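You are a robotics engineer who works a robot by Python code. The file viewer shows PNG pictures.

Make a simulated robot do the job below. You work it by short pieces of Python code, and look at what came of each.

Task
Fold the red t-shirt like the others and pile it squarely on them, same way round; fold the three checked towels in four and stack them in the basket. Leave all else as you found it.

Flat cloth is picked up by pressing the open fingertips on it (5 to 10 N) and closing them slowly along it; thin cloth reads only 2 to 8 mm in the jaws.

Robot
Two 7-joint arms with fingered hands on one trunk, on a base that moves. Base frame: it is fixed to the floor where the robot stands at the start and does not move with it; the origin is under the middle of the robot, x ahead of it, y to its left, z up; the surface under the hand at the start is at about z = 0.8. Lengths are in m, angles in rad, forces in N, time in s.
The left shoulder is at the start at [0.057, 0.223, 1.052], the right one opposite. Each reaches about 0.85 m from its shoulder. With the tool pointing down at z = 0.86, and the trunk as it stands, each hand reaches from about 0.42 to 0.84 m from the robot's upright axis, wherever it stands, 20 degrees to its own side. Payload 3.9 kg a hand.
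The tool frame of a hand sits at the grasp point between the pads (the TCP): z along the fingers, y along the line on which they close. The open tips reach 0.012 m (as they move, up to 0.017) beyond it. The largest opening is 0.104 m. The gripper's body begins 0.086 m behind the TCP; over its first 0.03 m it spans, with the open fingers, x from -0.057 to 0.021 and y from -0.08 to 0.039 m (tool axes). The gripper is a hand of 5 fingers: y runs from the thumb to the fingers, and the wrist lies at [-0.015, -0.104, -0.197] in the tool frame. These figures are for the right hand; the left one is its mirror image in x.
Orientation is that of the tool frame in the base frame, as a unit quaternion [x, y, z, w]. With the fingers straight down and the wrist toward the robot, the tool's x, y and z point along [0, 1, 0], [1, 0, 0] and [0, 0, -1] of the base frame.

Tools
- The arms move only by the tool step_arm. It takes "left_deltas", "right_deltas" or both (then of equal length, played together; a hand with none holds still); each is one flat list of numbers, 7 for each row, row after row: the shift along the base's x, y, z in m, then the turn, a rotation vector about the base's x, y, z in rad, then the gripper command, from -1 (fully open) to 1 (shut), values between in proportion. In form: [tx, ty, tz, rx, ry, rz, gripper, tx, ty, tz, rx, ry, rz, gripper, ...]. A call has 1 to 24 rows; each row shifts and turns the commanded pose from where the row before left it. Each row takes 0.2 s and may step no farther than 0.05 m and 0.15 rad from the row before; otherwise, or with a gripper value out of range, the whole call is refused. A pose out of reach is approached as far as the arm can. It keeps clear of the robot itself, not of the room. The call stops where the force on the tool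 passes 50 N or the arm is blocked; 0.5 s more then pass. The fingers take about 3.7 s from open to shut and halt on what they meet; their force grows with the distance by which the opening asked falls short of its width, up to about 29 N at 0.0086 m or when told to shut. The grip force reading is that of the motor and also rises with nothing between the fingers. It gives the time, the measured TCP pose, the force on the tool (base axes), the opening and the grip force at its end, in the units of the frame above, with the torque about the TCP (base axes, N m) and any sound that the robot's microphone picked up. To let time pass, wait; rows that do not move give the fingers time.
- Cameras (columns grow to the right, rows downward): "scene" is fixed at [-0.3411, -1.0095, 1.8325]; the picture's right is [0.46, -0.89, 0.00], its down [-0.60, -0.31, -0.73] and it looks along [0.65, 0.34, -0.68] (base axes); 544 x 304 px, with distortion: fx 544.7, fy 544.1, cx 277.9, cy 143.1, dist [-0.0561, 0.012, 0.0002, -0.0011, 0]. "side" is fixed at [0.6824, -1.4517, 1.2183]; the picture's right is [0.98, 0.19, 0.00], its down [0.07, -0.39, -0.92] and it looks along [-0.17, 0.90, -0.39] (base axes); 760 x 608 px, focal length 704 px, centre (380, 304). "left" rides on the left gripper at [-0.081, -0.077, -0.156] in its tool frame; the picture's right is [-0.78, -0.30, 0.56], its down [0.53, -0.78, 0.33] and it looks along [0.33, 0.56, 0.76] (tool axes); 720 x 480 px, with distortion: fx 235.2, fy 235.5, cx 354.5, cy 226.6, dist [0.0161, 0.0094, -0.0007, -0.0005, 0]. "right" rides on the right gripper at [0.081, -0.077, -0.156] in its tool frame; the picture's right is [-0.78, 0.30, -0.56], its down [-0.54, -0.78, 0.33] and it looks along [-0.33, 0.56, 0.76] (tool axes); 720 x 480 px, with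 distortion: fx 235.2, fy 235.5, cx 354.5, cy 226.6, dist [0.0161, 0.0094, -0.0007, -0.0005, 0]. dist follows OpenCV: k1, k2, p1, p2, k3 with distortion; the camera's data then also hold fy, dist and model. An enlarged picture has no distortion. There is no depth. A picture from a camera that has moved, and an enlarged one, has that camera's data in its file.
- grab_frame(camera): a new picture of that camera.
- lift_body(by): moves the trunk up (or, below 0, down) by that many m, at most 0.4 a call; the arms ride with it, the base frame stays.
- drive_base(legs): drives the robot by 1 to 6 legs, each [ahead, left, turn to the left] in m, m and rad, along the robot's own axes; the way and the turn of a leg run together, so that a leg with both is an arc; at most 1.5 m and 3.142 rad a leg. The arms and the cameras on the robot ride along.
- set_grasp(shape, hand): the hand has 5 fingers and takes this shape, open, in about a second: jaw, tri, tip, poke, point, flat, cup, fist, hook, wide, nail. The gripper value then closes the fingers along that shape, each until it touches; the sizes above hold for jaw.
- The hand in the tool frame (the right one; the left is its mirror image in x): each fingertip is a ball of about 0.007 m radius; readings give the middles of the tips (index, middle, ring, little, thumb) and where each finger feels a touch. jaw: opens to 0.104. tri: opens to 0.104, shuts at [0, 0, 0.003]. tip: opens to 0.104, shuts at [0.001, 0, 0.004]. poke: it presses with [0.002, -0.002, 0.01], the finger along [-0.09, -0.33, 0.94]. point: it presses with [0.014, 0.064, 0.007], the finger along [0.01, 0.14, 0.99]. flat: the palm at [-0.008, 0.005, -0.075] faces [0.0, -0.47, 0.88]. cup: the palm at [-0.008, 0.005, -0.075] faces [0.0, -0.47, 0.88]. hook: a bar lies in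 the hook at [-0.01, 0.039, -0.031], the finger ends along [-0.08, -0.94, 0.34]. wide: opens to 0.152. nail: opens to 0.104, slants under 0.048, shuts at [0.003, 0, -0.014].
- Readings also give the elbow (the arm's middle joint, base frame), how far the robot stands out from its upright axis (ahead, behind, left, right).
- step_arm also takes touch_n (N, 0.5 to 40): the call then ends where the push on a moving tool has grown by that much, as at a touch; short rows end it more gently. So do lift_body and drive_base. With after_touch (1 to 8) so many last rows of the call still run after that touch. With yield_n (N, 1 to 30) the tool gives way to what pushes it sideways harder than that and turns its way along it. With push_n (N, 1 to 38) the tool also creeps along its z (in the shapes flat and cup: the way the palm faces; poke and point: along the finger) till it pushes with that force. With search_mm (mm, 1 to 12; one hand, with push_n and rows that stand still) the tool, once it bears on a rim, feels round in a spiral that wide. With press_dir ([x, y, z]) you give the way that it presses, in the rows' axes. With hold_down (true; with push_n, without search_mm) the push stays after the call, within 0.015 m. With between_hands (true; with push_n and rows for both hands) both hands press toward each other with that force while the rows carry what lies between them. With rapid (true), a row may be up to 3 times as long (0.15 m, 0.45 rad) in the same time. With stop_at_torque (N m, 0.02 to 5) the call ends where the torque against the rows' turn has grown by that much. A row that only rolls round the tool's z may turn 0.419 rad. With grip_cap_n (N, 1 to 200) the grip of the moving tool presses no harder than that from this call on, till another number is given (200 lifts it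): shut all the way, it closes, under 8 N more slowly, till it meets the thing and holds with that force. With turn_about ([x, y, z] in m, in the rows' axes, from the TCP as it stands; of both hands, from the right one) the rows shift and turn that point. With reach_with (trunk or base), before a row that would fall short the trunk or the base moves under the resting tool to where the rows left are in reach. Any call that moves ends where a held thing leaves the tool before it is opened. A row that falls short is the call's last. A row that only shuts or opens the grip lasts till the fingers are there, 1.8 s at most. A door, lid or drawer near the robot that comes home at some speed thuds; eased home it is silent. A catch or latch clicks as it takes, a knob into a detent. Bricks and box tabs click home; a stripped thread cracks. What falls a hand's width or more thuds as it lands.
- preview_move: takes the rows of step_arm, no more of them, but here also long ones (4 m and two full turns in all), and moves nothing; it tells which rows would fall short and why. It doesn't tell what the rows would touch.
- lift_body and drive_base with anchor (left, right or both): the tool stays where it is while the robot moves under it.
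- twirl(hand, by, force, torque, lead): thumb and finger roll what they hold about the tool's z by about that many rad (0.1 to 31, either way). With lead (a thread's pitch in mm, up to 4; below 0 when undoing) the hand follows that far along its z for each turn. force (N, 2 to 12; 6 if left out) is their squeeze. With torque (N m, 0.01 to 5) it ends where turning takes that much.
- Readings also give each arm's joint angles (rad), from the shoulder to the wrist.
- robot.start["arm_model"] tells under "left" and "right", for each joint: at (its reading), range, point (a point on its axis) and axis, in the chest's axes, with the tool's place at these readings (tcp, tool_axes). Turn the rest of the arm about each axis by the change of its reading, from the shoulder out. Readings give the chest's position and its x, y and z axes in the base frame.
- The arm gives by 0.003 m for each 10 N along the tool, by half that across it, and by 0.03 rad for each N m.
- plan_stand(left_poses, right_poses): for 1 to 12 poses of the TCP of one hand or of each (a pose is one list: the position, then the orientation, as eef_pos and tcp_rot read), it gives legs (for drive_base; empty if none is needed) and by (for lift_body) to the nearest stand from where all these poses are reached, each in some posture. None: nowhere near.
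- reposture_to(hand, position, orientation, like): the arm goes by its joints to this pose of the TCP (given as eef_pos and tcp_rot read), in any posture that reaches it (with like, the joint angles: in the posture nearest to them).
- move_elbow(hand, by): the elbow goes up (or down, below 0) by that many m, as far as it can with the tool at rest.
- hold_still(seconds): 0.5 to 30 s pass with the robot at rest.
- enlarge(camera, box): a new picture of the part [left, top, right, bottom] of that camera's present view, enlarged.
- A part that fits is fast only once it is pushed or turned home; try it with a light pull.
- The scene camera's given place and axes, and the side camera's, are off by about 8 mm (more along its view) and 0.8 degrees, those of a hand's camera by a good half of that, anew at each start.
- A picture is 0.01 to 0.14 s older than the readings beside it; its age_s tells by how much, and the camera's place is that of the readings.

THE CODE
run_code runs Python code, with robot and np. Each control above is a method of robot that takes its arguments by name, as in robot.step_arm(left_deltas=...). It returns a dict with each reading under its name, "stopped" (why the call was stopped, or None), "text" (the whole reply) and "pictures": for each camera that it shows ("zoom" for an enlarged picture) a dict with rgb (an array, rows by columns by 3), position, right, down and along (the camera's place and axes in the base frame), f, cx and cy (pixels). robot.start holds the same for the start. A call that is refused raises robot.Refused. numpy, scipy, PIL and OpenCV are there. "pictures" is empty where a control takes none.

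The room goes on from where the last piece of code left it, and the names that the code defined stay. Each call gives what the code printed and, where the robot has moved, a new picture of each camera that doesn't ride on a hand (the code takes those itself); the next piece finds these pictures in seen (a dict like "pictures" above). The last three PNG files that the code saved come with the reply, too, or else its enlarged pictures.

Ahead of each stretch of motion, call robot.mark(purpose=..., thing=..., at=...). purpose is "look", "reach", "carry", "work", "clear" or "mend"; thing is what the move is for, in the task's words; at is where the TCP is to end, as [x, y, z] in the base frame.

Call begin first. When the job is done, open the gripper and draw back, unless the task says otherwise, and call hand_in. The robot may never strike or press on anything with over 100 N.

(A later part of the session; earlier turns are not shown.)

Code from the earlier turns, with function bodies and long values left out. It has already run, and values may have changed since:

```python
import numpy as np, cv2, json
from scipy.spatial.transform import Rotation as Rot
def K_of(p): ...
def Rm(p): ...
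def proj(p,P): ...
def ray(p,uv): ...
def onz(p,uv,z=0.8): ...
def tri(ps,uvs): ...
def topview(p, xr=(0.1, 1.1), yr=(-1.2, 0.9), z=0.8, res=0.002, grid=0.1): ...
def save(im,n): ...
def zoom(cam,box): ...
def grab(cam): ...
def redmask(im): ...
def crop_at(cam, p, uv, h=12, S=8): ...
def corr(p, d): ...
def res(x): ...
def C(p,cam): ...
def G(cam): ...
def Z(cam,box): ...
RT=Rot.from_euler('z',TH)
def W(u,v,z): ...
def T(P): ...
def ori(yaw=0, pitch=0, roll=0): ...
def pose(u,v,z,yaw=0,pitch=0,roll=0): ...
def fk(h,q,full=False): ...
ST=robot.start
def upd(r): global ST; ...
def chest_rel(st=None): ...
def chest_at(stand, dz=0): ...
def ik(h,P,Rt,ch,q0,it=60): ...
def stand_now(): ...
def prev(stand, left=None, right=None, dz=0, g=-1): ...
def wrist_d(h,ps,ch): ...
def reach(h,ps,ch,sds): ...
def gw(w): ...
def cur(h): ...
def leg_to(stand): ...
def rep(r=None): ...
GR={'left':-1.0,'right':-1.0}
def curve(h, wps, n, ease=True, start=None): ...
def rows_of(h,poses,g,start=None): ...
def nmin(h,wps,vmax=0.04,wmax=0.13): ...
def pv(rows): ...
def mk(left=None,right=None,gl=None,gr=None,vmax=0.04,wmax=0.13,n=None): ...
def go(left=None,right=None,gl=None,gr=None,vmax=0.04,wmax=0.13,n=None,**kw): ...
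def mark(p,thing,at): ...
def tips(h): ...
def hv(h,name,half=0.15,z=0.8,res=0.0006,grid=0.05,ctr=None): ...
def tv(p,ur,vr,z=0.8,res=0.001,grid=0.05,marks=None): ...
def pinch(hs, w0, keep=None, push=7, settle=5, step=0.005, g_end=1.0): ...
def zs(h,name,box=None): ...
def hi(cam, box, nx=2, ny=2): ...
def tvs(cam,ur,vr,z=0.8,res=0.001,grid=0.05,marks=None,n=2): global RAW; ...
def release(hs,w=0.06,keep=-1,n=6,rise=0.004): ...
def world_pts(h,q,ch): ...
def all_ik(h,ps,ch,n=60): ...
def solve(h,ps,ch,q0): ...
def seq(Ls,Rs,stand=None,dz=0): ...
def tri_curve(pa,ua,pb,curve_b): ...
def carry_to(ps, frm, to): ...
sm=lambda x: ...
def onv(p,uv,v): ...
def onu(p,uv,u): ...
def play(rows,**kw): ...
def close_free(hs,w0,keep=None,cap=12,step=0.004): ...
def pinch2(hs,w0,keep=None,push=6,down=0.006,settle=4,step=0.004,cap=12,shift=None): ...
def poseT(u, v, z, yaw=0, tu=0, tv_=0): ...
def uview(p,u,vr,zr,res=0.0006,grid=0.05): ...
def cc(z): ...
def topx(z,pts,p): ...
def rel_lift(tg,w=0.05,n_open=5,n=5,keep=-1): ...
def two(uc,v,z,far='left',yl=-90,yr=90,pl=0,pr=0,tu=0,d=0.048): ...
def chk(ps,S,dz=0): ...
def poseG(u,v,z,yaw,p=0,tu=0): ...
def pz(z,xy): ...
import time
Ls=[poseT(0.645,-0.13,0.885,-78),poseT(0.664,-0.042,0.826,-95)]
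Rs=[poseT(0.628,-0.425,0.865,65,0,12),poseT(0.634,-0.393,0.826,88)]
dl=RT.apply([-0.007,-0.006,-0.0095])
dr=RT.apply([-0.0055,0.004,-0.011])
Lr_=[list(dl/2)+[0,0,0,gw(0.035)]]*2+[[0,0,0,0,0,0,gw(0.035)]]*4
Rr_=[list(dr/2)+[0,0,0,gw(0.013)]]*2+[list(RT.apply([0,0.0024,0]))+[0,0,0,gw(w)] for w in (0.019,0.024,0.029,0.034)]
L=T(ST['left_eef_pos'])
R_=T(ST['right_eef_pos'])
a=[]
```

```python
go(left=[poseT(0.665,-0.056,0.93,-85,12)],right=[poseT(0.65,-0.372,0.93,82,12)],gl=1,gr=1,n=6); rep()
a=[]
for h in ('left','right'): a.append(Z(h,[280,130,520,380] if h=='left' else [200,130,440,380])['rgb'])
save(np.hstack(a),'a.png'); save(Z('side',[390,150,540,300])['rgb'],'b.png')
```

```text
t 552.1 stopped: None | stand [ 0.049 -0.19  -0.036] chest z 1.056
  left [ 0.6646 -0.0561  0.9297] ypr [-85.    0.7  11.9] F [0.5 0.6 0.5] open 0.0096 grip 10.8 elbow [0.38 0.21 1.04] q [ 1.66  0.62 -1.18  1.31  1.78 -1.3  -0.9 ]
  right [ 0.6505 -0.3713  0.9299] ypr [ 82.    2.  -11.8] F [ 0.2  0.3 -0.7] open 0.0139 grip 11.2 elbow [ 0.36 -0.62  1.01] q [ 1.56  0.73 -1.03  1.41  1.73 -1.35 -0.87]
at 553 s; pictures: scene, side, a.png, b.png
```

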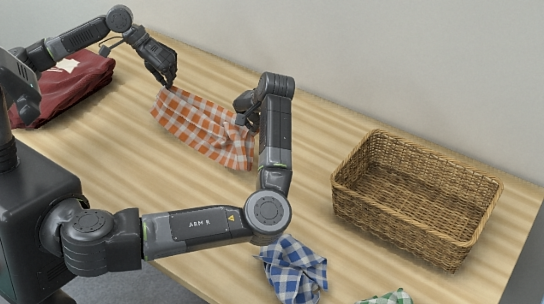

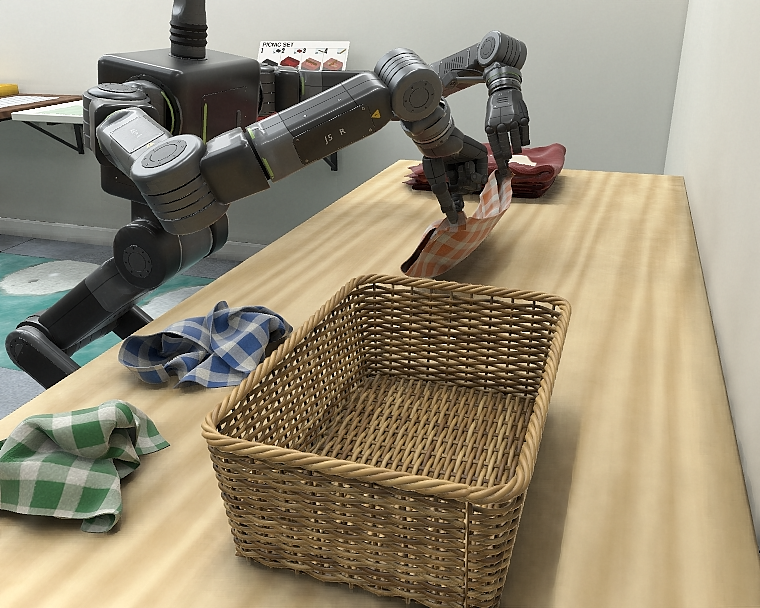

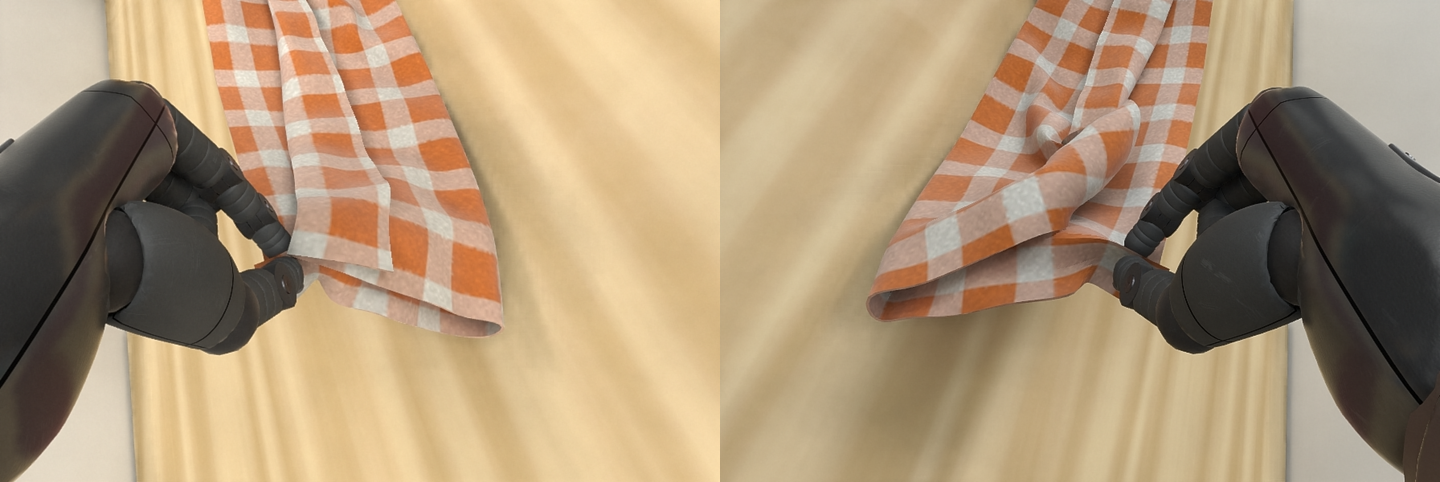

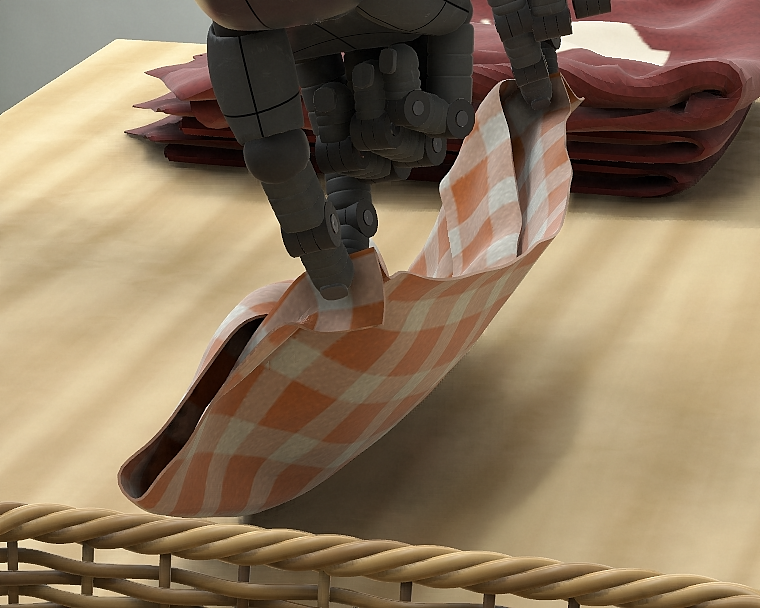

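```python
vl,vr=-0.043,-0.383
go(left=[poseT(0.66,-0.048,1.02,-78,22),poseT(0.675,vl,1.10,-72,30)],right=[poseT(0.655,-0.378,1.02,76,22),poseT(0.675,vr,1.10,72,30)],gl=1,gr=1,vmax=0.035); rep(); time.sleep(1)
z=Z('scene',[130,0,290,150]); save(uview(z,0.675,(-0.45,0.05),(0.78,1.15)),'a.png'); save(np.hstack([G('left')['rgb'],G('right')['rgb']]),'b.png'); save(Z('side',[410,50,590,290])['rgb'],'c.png')
```

```text
t 554.4 stopped: None | stand [ 0.049 -0.19  -0.036] chest z 1.0559
  left [ 0.6748 -0.043   1.1003] ypr [-74.4   8.9  29.4] F [ 0.5 -1.5  0.6] open 0.0096 grip 11.3 elbow [0.37 0.23 1.1 ] q [ 1.88  0.69 -1.08  1.45  1.61 -1.22 -0.64]
  right [ 0.6752 -0.3828  1.0999] ypr [ 74.3   8.9 -28.9] F [ 0.1  1.9 -0.6] open 0.0135 grip 11.7 elbow [ 0.36 -0.62  1.08] q [ 1.8   0.74 -0.94  1.43  1.6  -1.31 -0.72]
at 558 s; pictures: scene, side, a.png, b.png, c.png
```

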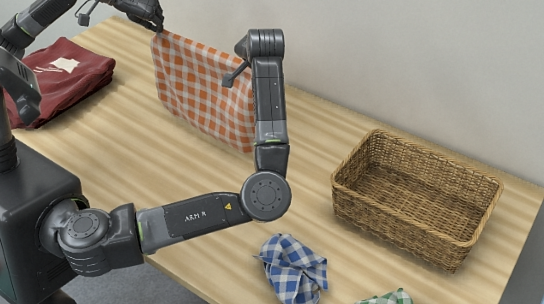

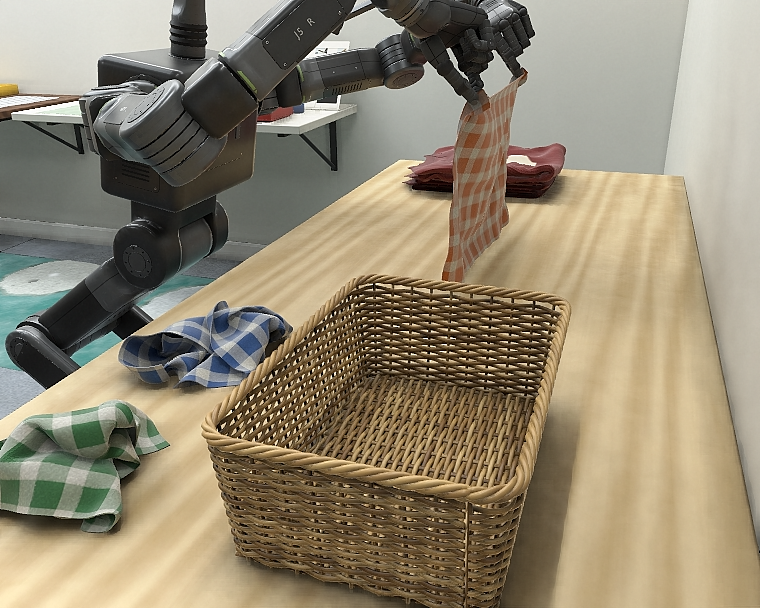

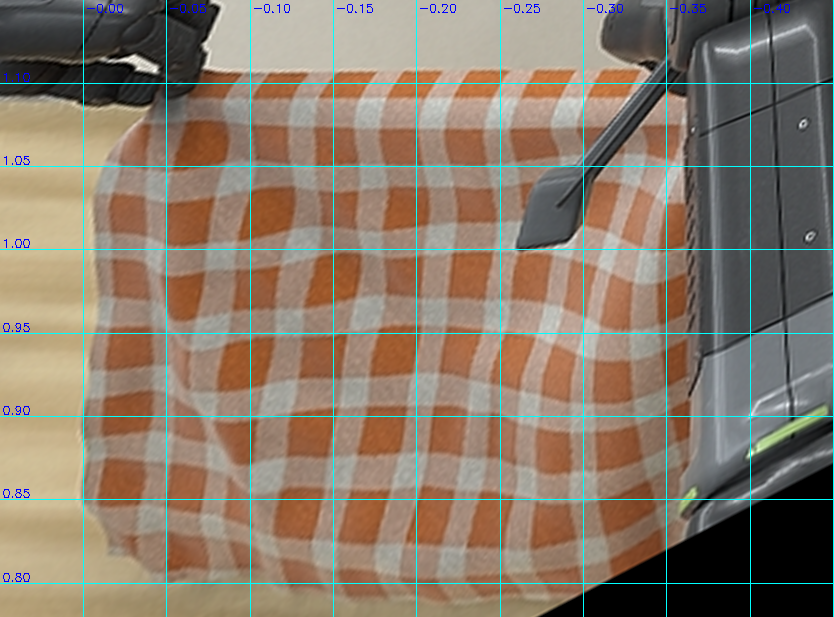

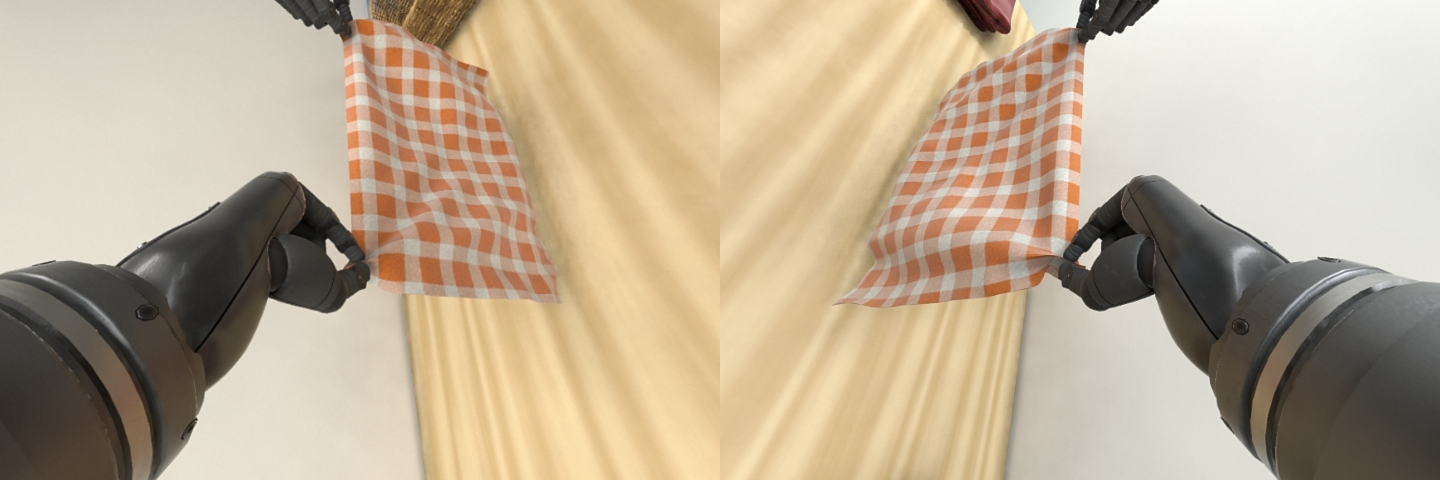

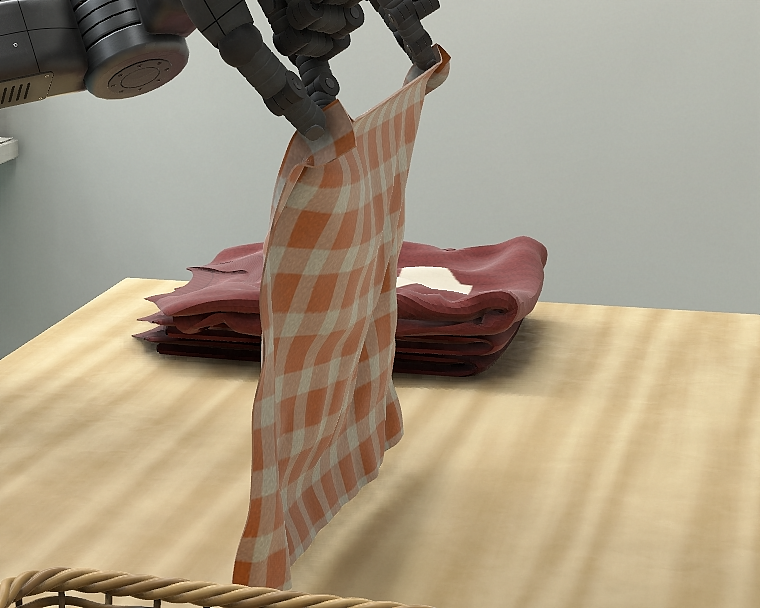

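```python
vl,vr=-0.045,-0.381
Ls=[poseT(0.615,vl,1.035,-72,30),poseT(0.515,vl,0.94,-76,26),poseT(0.425,vl,0.888,-80,18)]
Rs=[poseT(0.615,vr,1.035,72,30),poseT(0.515,vr,0.94,76,26),poseT(0.425,vr,0.888,80,18)]
mark('work','orange checked towel',Rs[-1])
go(left=Ls,right=Rs,gl=1,gr=1,vmax=0.03); rep()
save(tvs('scene',(0.33,0.78),(-0.48,0.08),0.802,0.0006,0.05),'a.png')
hv('left','b.png',half=0.25,res=0.0008,ctr=(0.55,-0.22)); hv('right','c.png',half=0.25,res=0.0008,ctr=(0.55,-0.2))
```

```text
t 561.7 stopped: None | stand [ 0.049 -0.19  -0.036] chest z 1.0559
  left [ 0.4252 -0.0445  0.8876] ypr [-80.4   3.2  17.6] F [ 1.  -0.7  0.4] open 0.0096 grip 11.1 elbow [0.23 0.33 1.02] q [ 1.49  1.22 -1.19  2.44  1.5  -0.98 -0.27]
  right [ 0.4243 -0.3818  0.8879] ypr [ 80.7   2.9 -17.6] F [ 0.2  1.  -0.3] open 0.0116 grip 11.1 elbow [ 0.19 -0.73  1.02] q [ 1.29  1.36 -0.98  2.41  1.64 -0.99 -0.48]
at 562 s; pictures: scene, side, a.png, b.png, c.png
```

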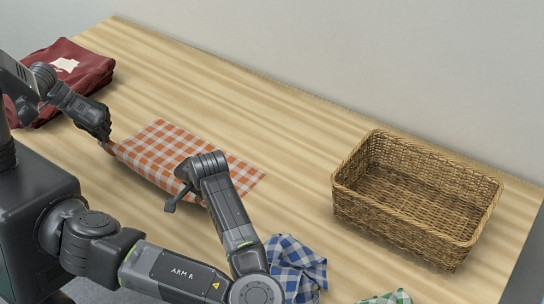

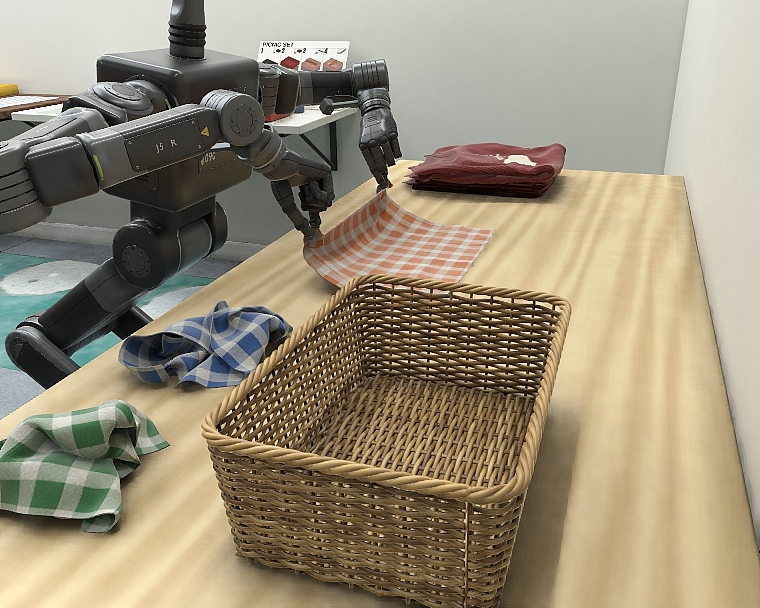

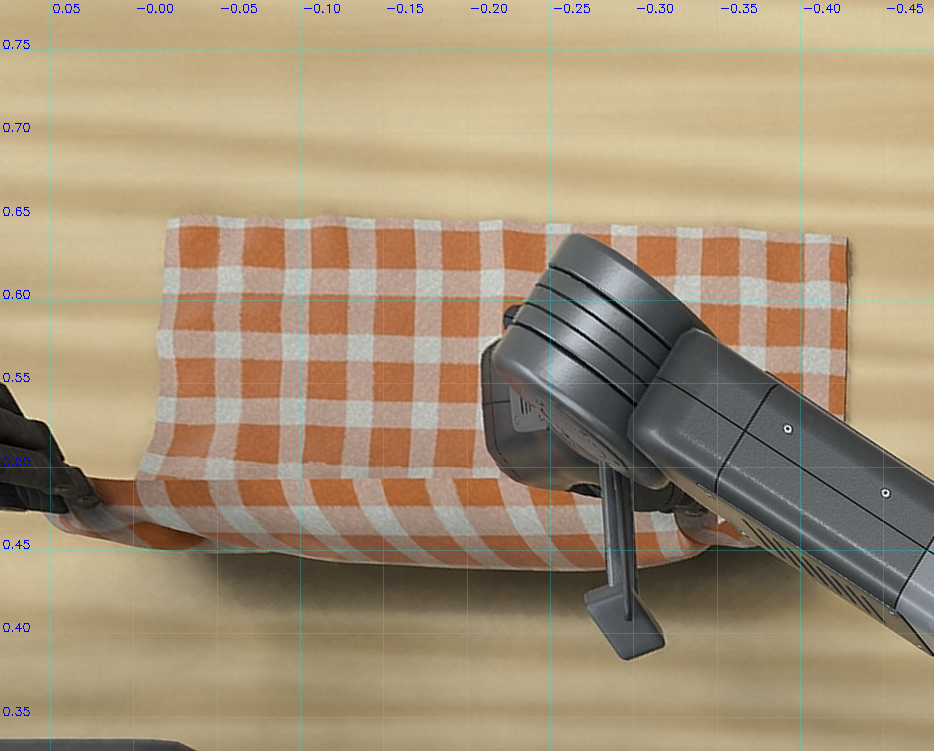

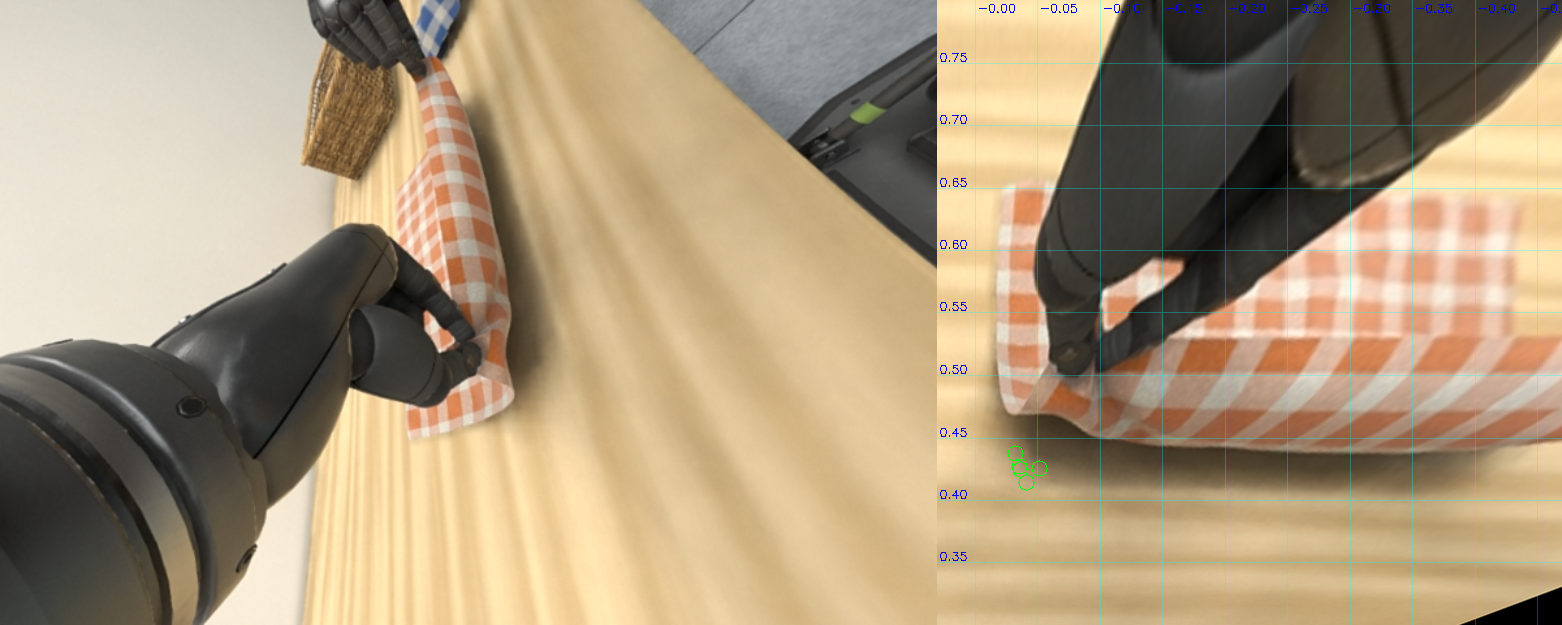

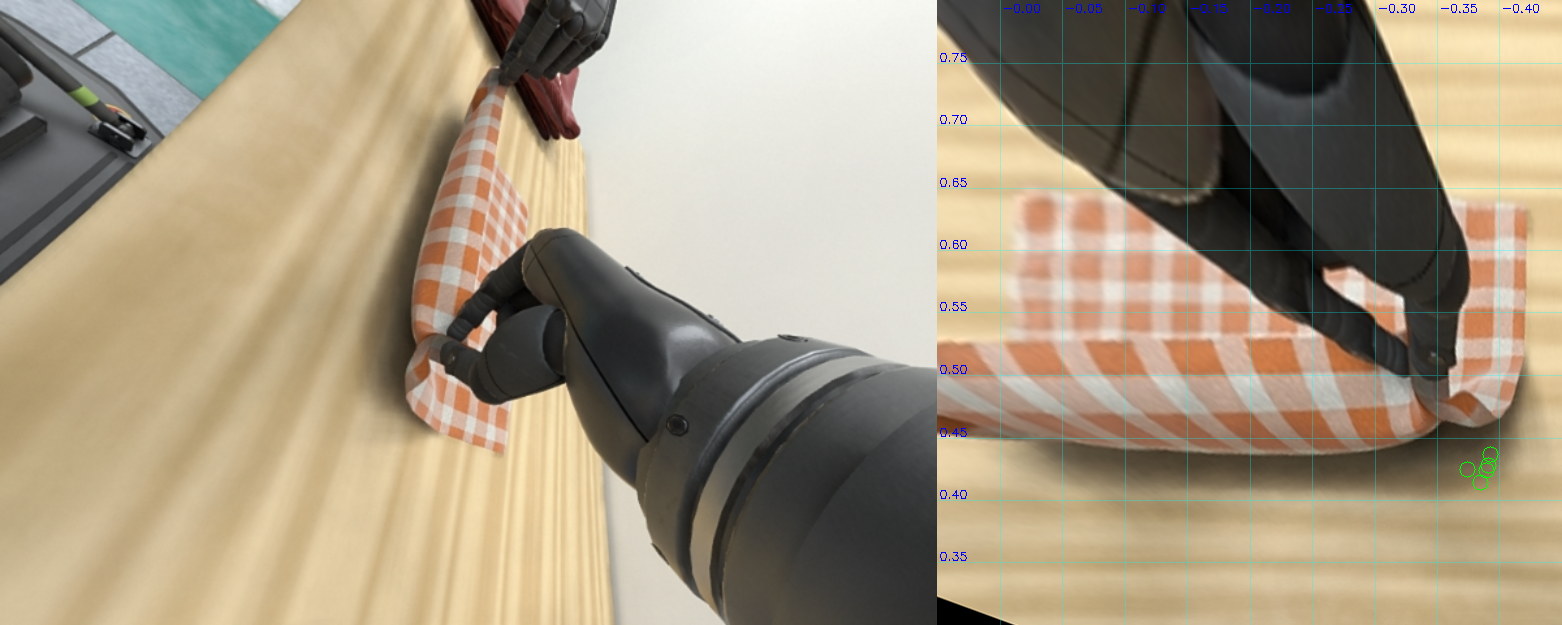

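```python
Ls=[poseT(0.465,-0.047,0.91,-82,15),poseT(0.52,-0.049,0.915,-85,10),poseT(0.585,-0.051,0.875,-88,4),poseT(0.626,-0.053,0.828,-90,0)]
Rs=[poseT(0.463,-0.383,0.91,82,15),poseT(0.515,-0.385,0.915,85,10),poseT(0.577,-0.387,0.875,87,4),poseT(0.616,-0.389,0.828,88,0)]
mark('work','orange checked towel',Rs[-1])
go(left=Ls,right=Rs,gl=1,gr=1,vmax=0.025); rep()
save(tvs('scene',(0.44,0.71),(-0.48,0.04),0.806,0.0005,0.05),'a.png')
save(np.hstack([Z('left',[260,130,500,370])['rgb'],Z('right',[220,130,460,370])['rgb']]),'b.png'); save(Z('side',[360,190,540,310])['rgb'],'c.png')
```

```text
t 565.1 stopped: None | stand [ 0.049 -0.19  -0.036] chest z 1.0557
  left [ 0.6266 -0.0527  0.8279] ypr [-90.    0.   -0.1] F [ 0.9 -0.7  0.5] open 0.0096 grip 11.4 elbow [0.38 0.21 0.99] q [ 1.52  0.61 -1.25  1.26  1.88 -1.33 -1.01]
  right [ 0.6171 -0.3889  0.8276] ypr [87.7 -0.2 -0.2] F [ 0.   1.2 -0.1] open 0.0116 grip 10.9 elbow [ 0.35 -0.62  0.98] q [ 1.42  0.74 -1.1   1.32  1.82 -1.4  -1.02]
at 565 s; pictures: scene, side, a.png, b.png, c.png
```

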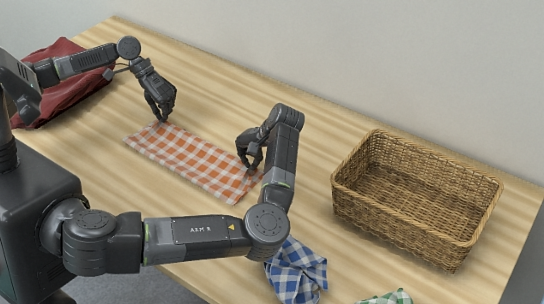

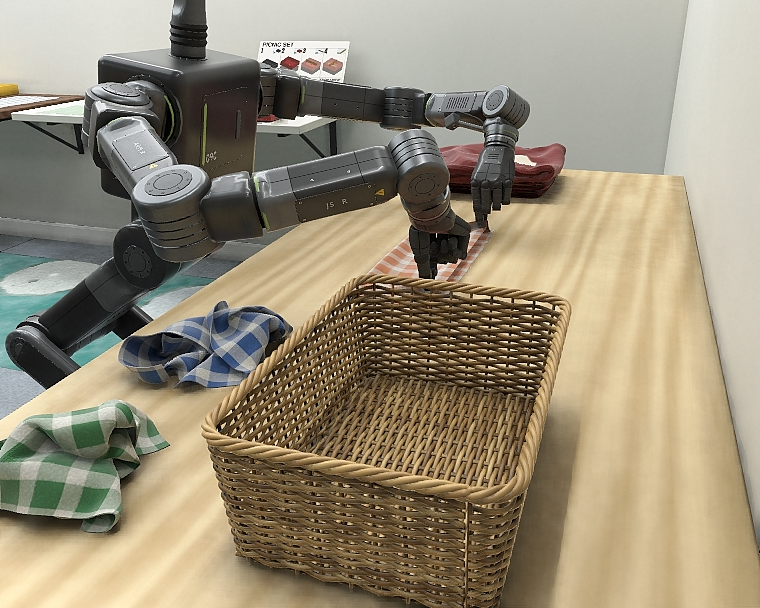

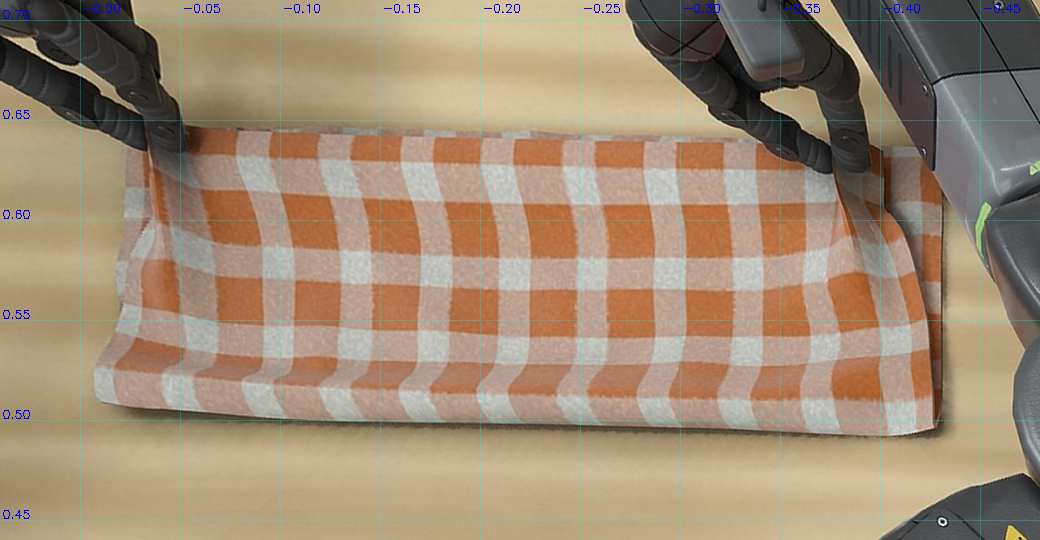

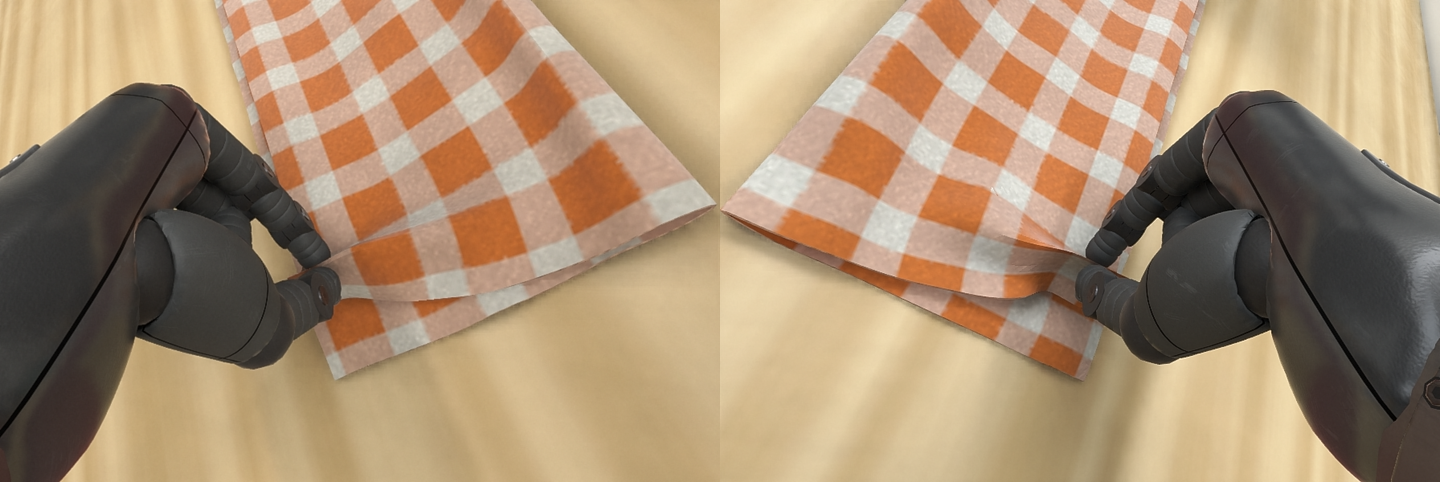

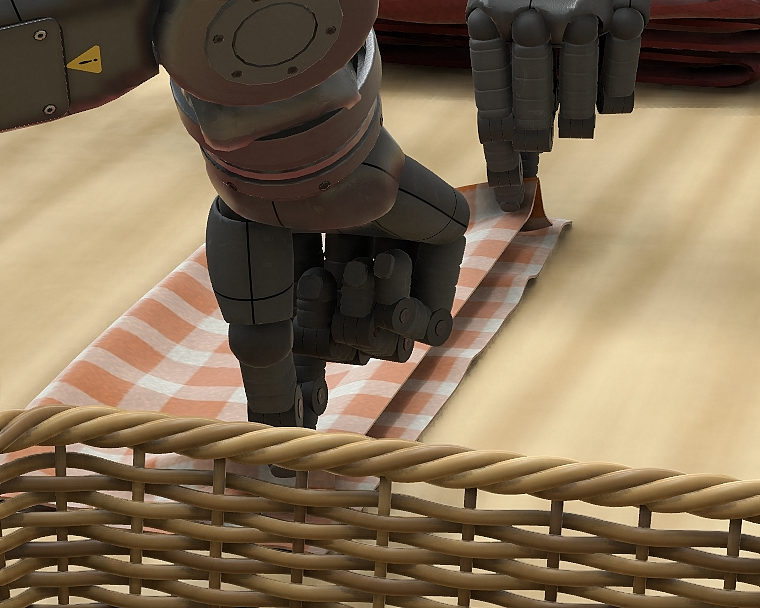

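```python
import inspect
print(cur('left'),cur('right'),GR, stand_now())
```

```text
[0.6129, -0.1405, 0.8279, 0.997, -0.071, -0.001, 0.0] [0.5561, -0.472, 0.8276, 0.091, 0.996, -0.002, 0.002] {'left': 1.0, 'right': 1.0} (np.float64(0.049157258331821226), np.float64(-0.18996887627529563), np.float64(-0.03600069085768884))
at 565 s; pictures: none, as the robot has not moved
```

```python
L=poseT(0.634,-0.053,0.819,-90); R=poseT(0.625,-0.389,0.819,88)
mark('work','orange checked towel',L)
go(left=[L],right=[R],n=3); rep()
save(tvs('scene',(0.42,0.72),(-0.48,0.04),0.805,0.0007),'a.png')
hv('left','b.png',half=0.1); hv('right','c.png',half=0.1)
```

```text
t 566.3 stopped: None | stand [ 0.049 -0.19  -0.036] chest z 1.0557
  left [ 0.6344 -0.0529  0.8187] ypr [-90.    0.   -0.1] F [ 0.5 -0.2  0.6] open 0.0096 grip 11.0 elbow [0.38 0.2  0.99] q [ 1.51  0.59 -1.25  1.21  1.87 -1.33 -1.04]
  right [ 0.6248 -0.3884  0.8193] ypr [88.1 -0.2 -0.1] F [ 0.1  1.1 -0.2] open 0.0116 grip 11.0 elbow [ 0.36 -0.61  0.98] q [ 1.42  0.71 -1.1   1.27  1.81 -1.41 -1.06]
at 566 s; pictures: scene, side, a.png, b.png, c.png
```

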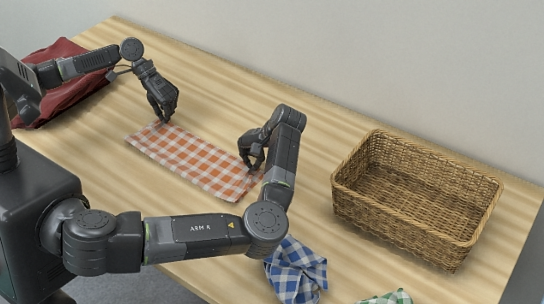

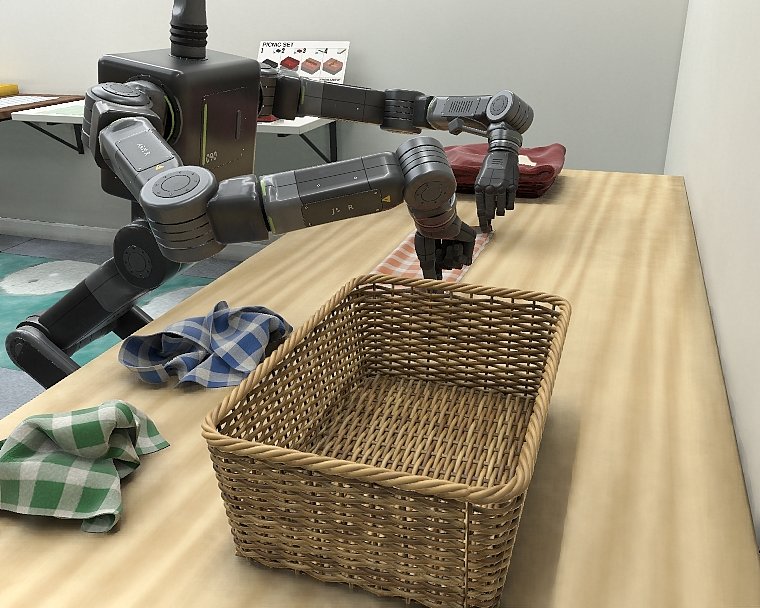

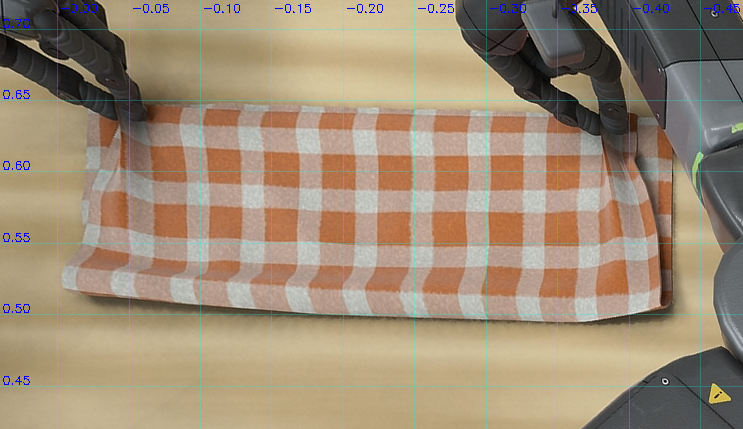

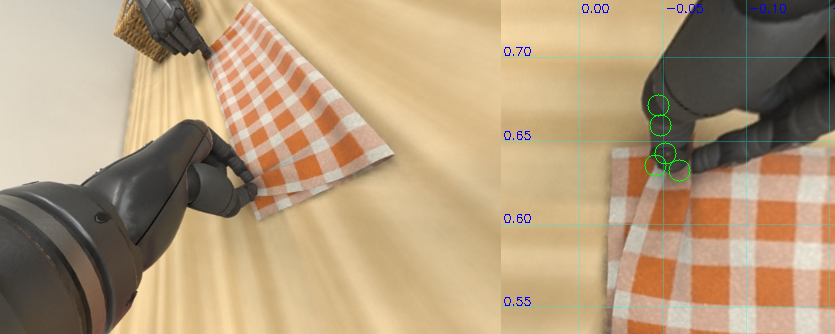

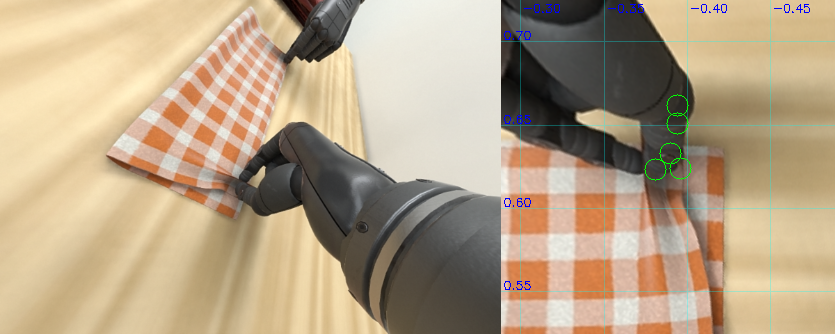

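```python
rows={}
for h in ('left','right'):
    y=Rot.from_quat(ST[h+'_tcp_rot']).apply([0,1,0]); y[2]=0; y/=np.linalg.norm(y)
    a=[[0,0,-0.0025,0,0,0,1],[0,0,-0.0025,0,0,0,1],[0,0,0,0,0,0,gw(0.013)]]
    for w in np.linspace(0.013,0.036,7)[1:]:
        a.append(list(-y*0.023/2/6)+[0,0,0,gw(w)])
    a.append([0,0,0,0,0,0,gw(0.036)])
    rows[h]=np.array(a,float)
mark('clear','orange checked towel',poseT(0.634,-0.06,0.87,-90))
play(rows); rep()
L=poseT(0.63,-0.048,0.845,-90); L2=poseT(0.628,-0.075,0.875,-88); R=poseT(0.62,-0.394,0.845,88); R2=poseT(0.60,-0.37,0.875,88,4)
go(left=[L,L2],right=[R,R2],gl=gw(0.05),gr=gw(0.05),n=5); rep()
save(tvs('scene',(0.42,0.72),(-0.48,0.04),0.805,0.0007),'a.png')
hv('left','b.png',half=0.1); hv('right','c.png',half=0.1)
```

```text
t 569.4 stopped: None | stand [ 0.049 -0.19  -0.036] chest z 1.0557
  left [ 0.6333 -0.0409  0.8144] ypr [-90.  -0.   0.] F [1.  0.1 1.1] open 0.0363 grip 0.0 elbow [0.38 0.21 0.99] q [ 1.5   0.61 -1.24  1.21  1.87 -1.33 -1.06]
  right [ 0.6247 -0.4002  0.8145] ypr [88.1  0.2  0.2] F [ 0.  -0.3  0. ] open 0.0373 grip 0.1 elbow [ 0.36 -0.62  0.97] q [ 1.4   0.72 -1.09  1.25  1.82 -1.42 -1.09]
t 570.9 stopped: None | stand [ 0.049 -0.19  -0.036] chest z 1.056
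  left [ 0.6278 -0.0754  0.8748] ypr [-88.3  -0.2  -0.1] F [0.7 1.  0.6] open 0.0502 grip 0.0 elbow [0.39 0.19 1.02] q [ 1.6   0.58 -1.25  1.27  1.88 -1.36 -0.89]
  right [ 0.5989 -0.3704  0.8757] ypr [88.1  0.  -4.1] F [ 0.1 -0.3 -0.1] open 0.0492 grip 0.0 elbow [ 0.35 -0.63  0.99] q [ 1.48  0.78 -1.08  1.5   1.81 -1.39 -0.9 ]
at 571 s; pictures: scene, side, a.png, b.png, c.png
```

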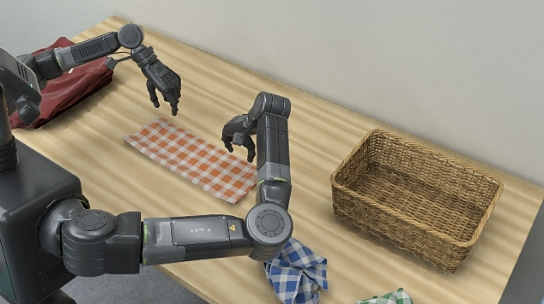

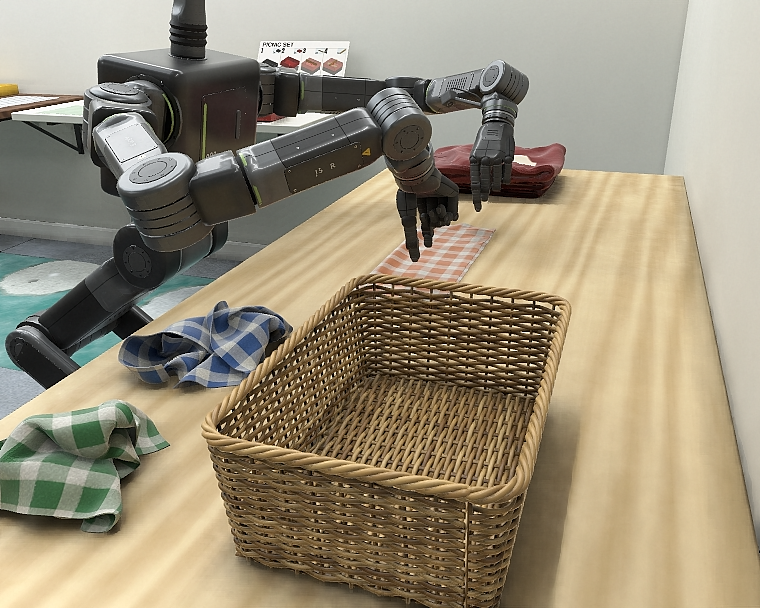

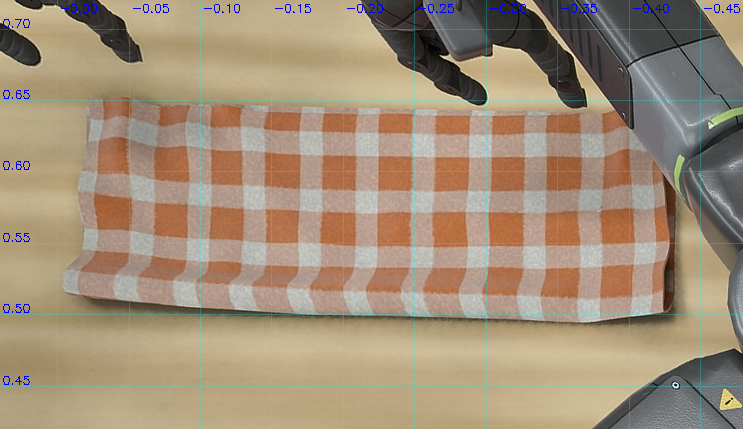

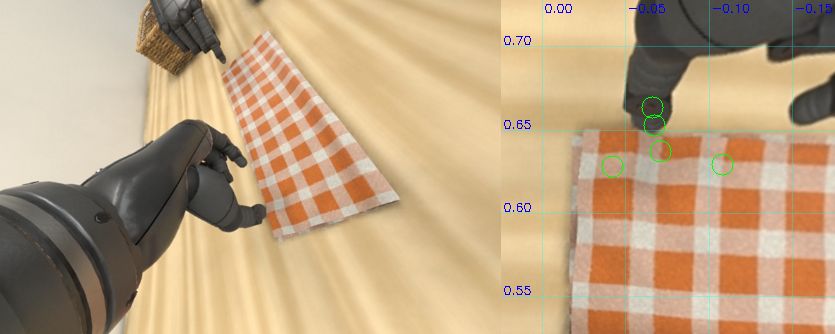

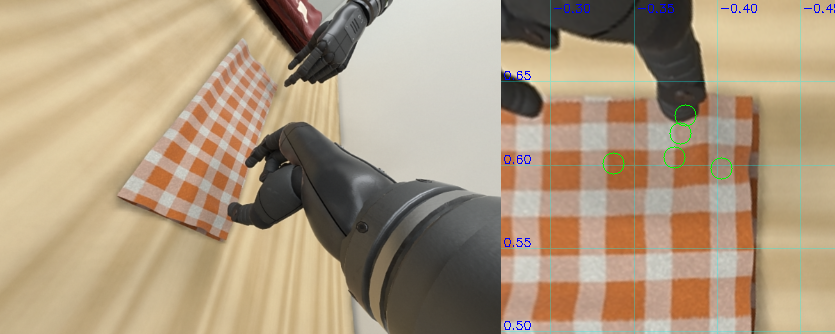

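```python
L1=poseT(0.63,-0.15,0.875,-86); L2=poseT(0.622,-0.2215,0.828,-85)
R1=poseT(0.535,-0.30,0.88,87,8); R2=poseT(0.520,-0.2185,0.832,86,10)
mark('reach','orange checked towel',L2)
go(left=[L1,L2],right=[R1,R2],gl=gw(0.06),gr=gw(0.06),n=8); rep()
save(tvs('scene',(0.42,0.72),(-0.48,0.04),0.805,0.0007,marks=list(tips('left')[[0,4]])+list(tips('right')[[0,4]])),'a.png')
hv('left','b.png',half=0.23,z=0.805,res=0.0008,ctr=(0.57,-0.22)); hv('right','c.png',half=0.23,z=0.805,res=0.0008,ctr=(0.57,-0.22))
print(tips('left'),tips('right'))
```

```text
t 573.2 stopped: None | stand [ 0.049 -0.19  -0.036] chest z 1.0568
  left [ 0.6222 -0.2213  0.8279] ypr [-84.7   0.2   0.2] F [0.9 1.  0.8] open 0.0584 grip 0.1 elbow [0.42 0.11 1.  ] q [ 1.56  0.3  -1.34  1.23  1.72 -1.14 -0.64]
  right [ 0.5202 -0.2176  0.8315] ypr [ 86.1   0.6 -10. ] F [-0.1 -0.2 -0.2] open 0.0584 grip 0.0 elbow [ 0.37 -0.59  0.96] q [ 1.4   0.63 -1.21  1.92  1.4  -1.13 -0.35]
[[ 0.62594866 -0.25696106  0.82394138]
 [ 0.63045389 -0.21616291  0.87521929]
 [ 0.64598035 -0.21176622  0.88287294]
 [ 0.65670534 -0.20972716  0.89061354]
 [ 0.61819937 -0.1828555   0.82514741]] [[ 0.52243744 -0.18069952  0.82867251]
 [ 0.52092597 -0.22211543  0.87894525]
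 [ 0.5340337  -0.22615469  0.89131342]
 [ 0.5440335  -0.22932517  0.8985634 ]
 [ 0.51844245 -0.25589467  0.82749386]]
at 573 s; pictures: scene, side, a.png, b.png, c.png
```

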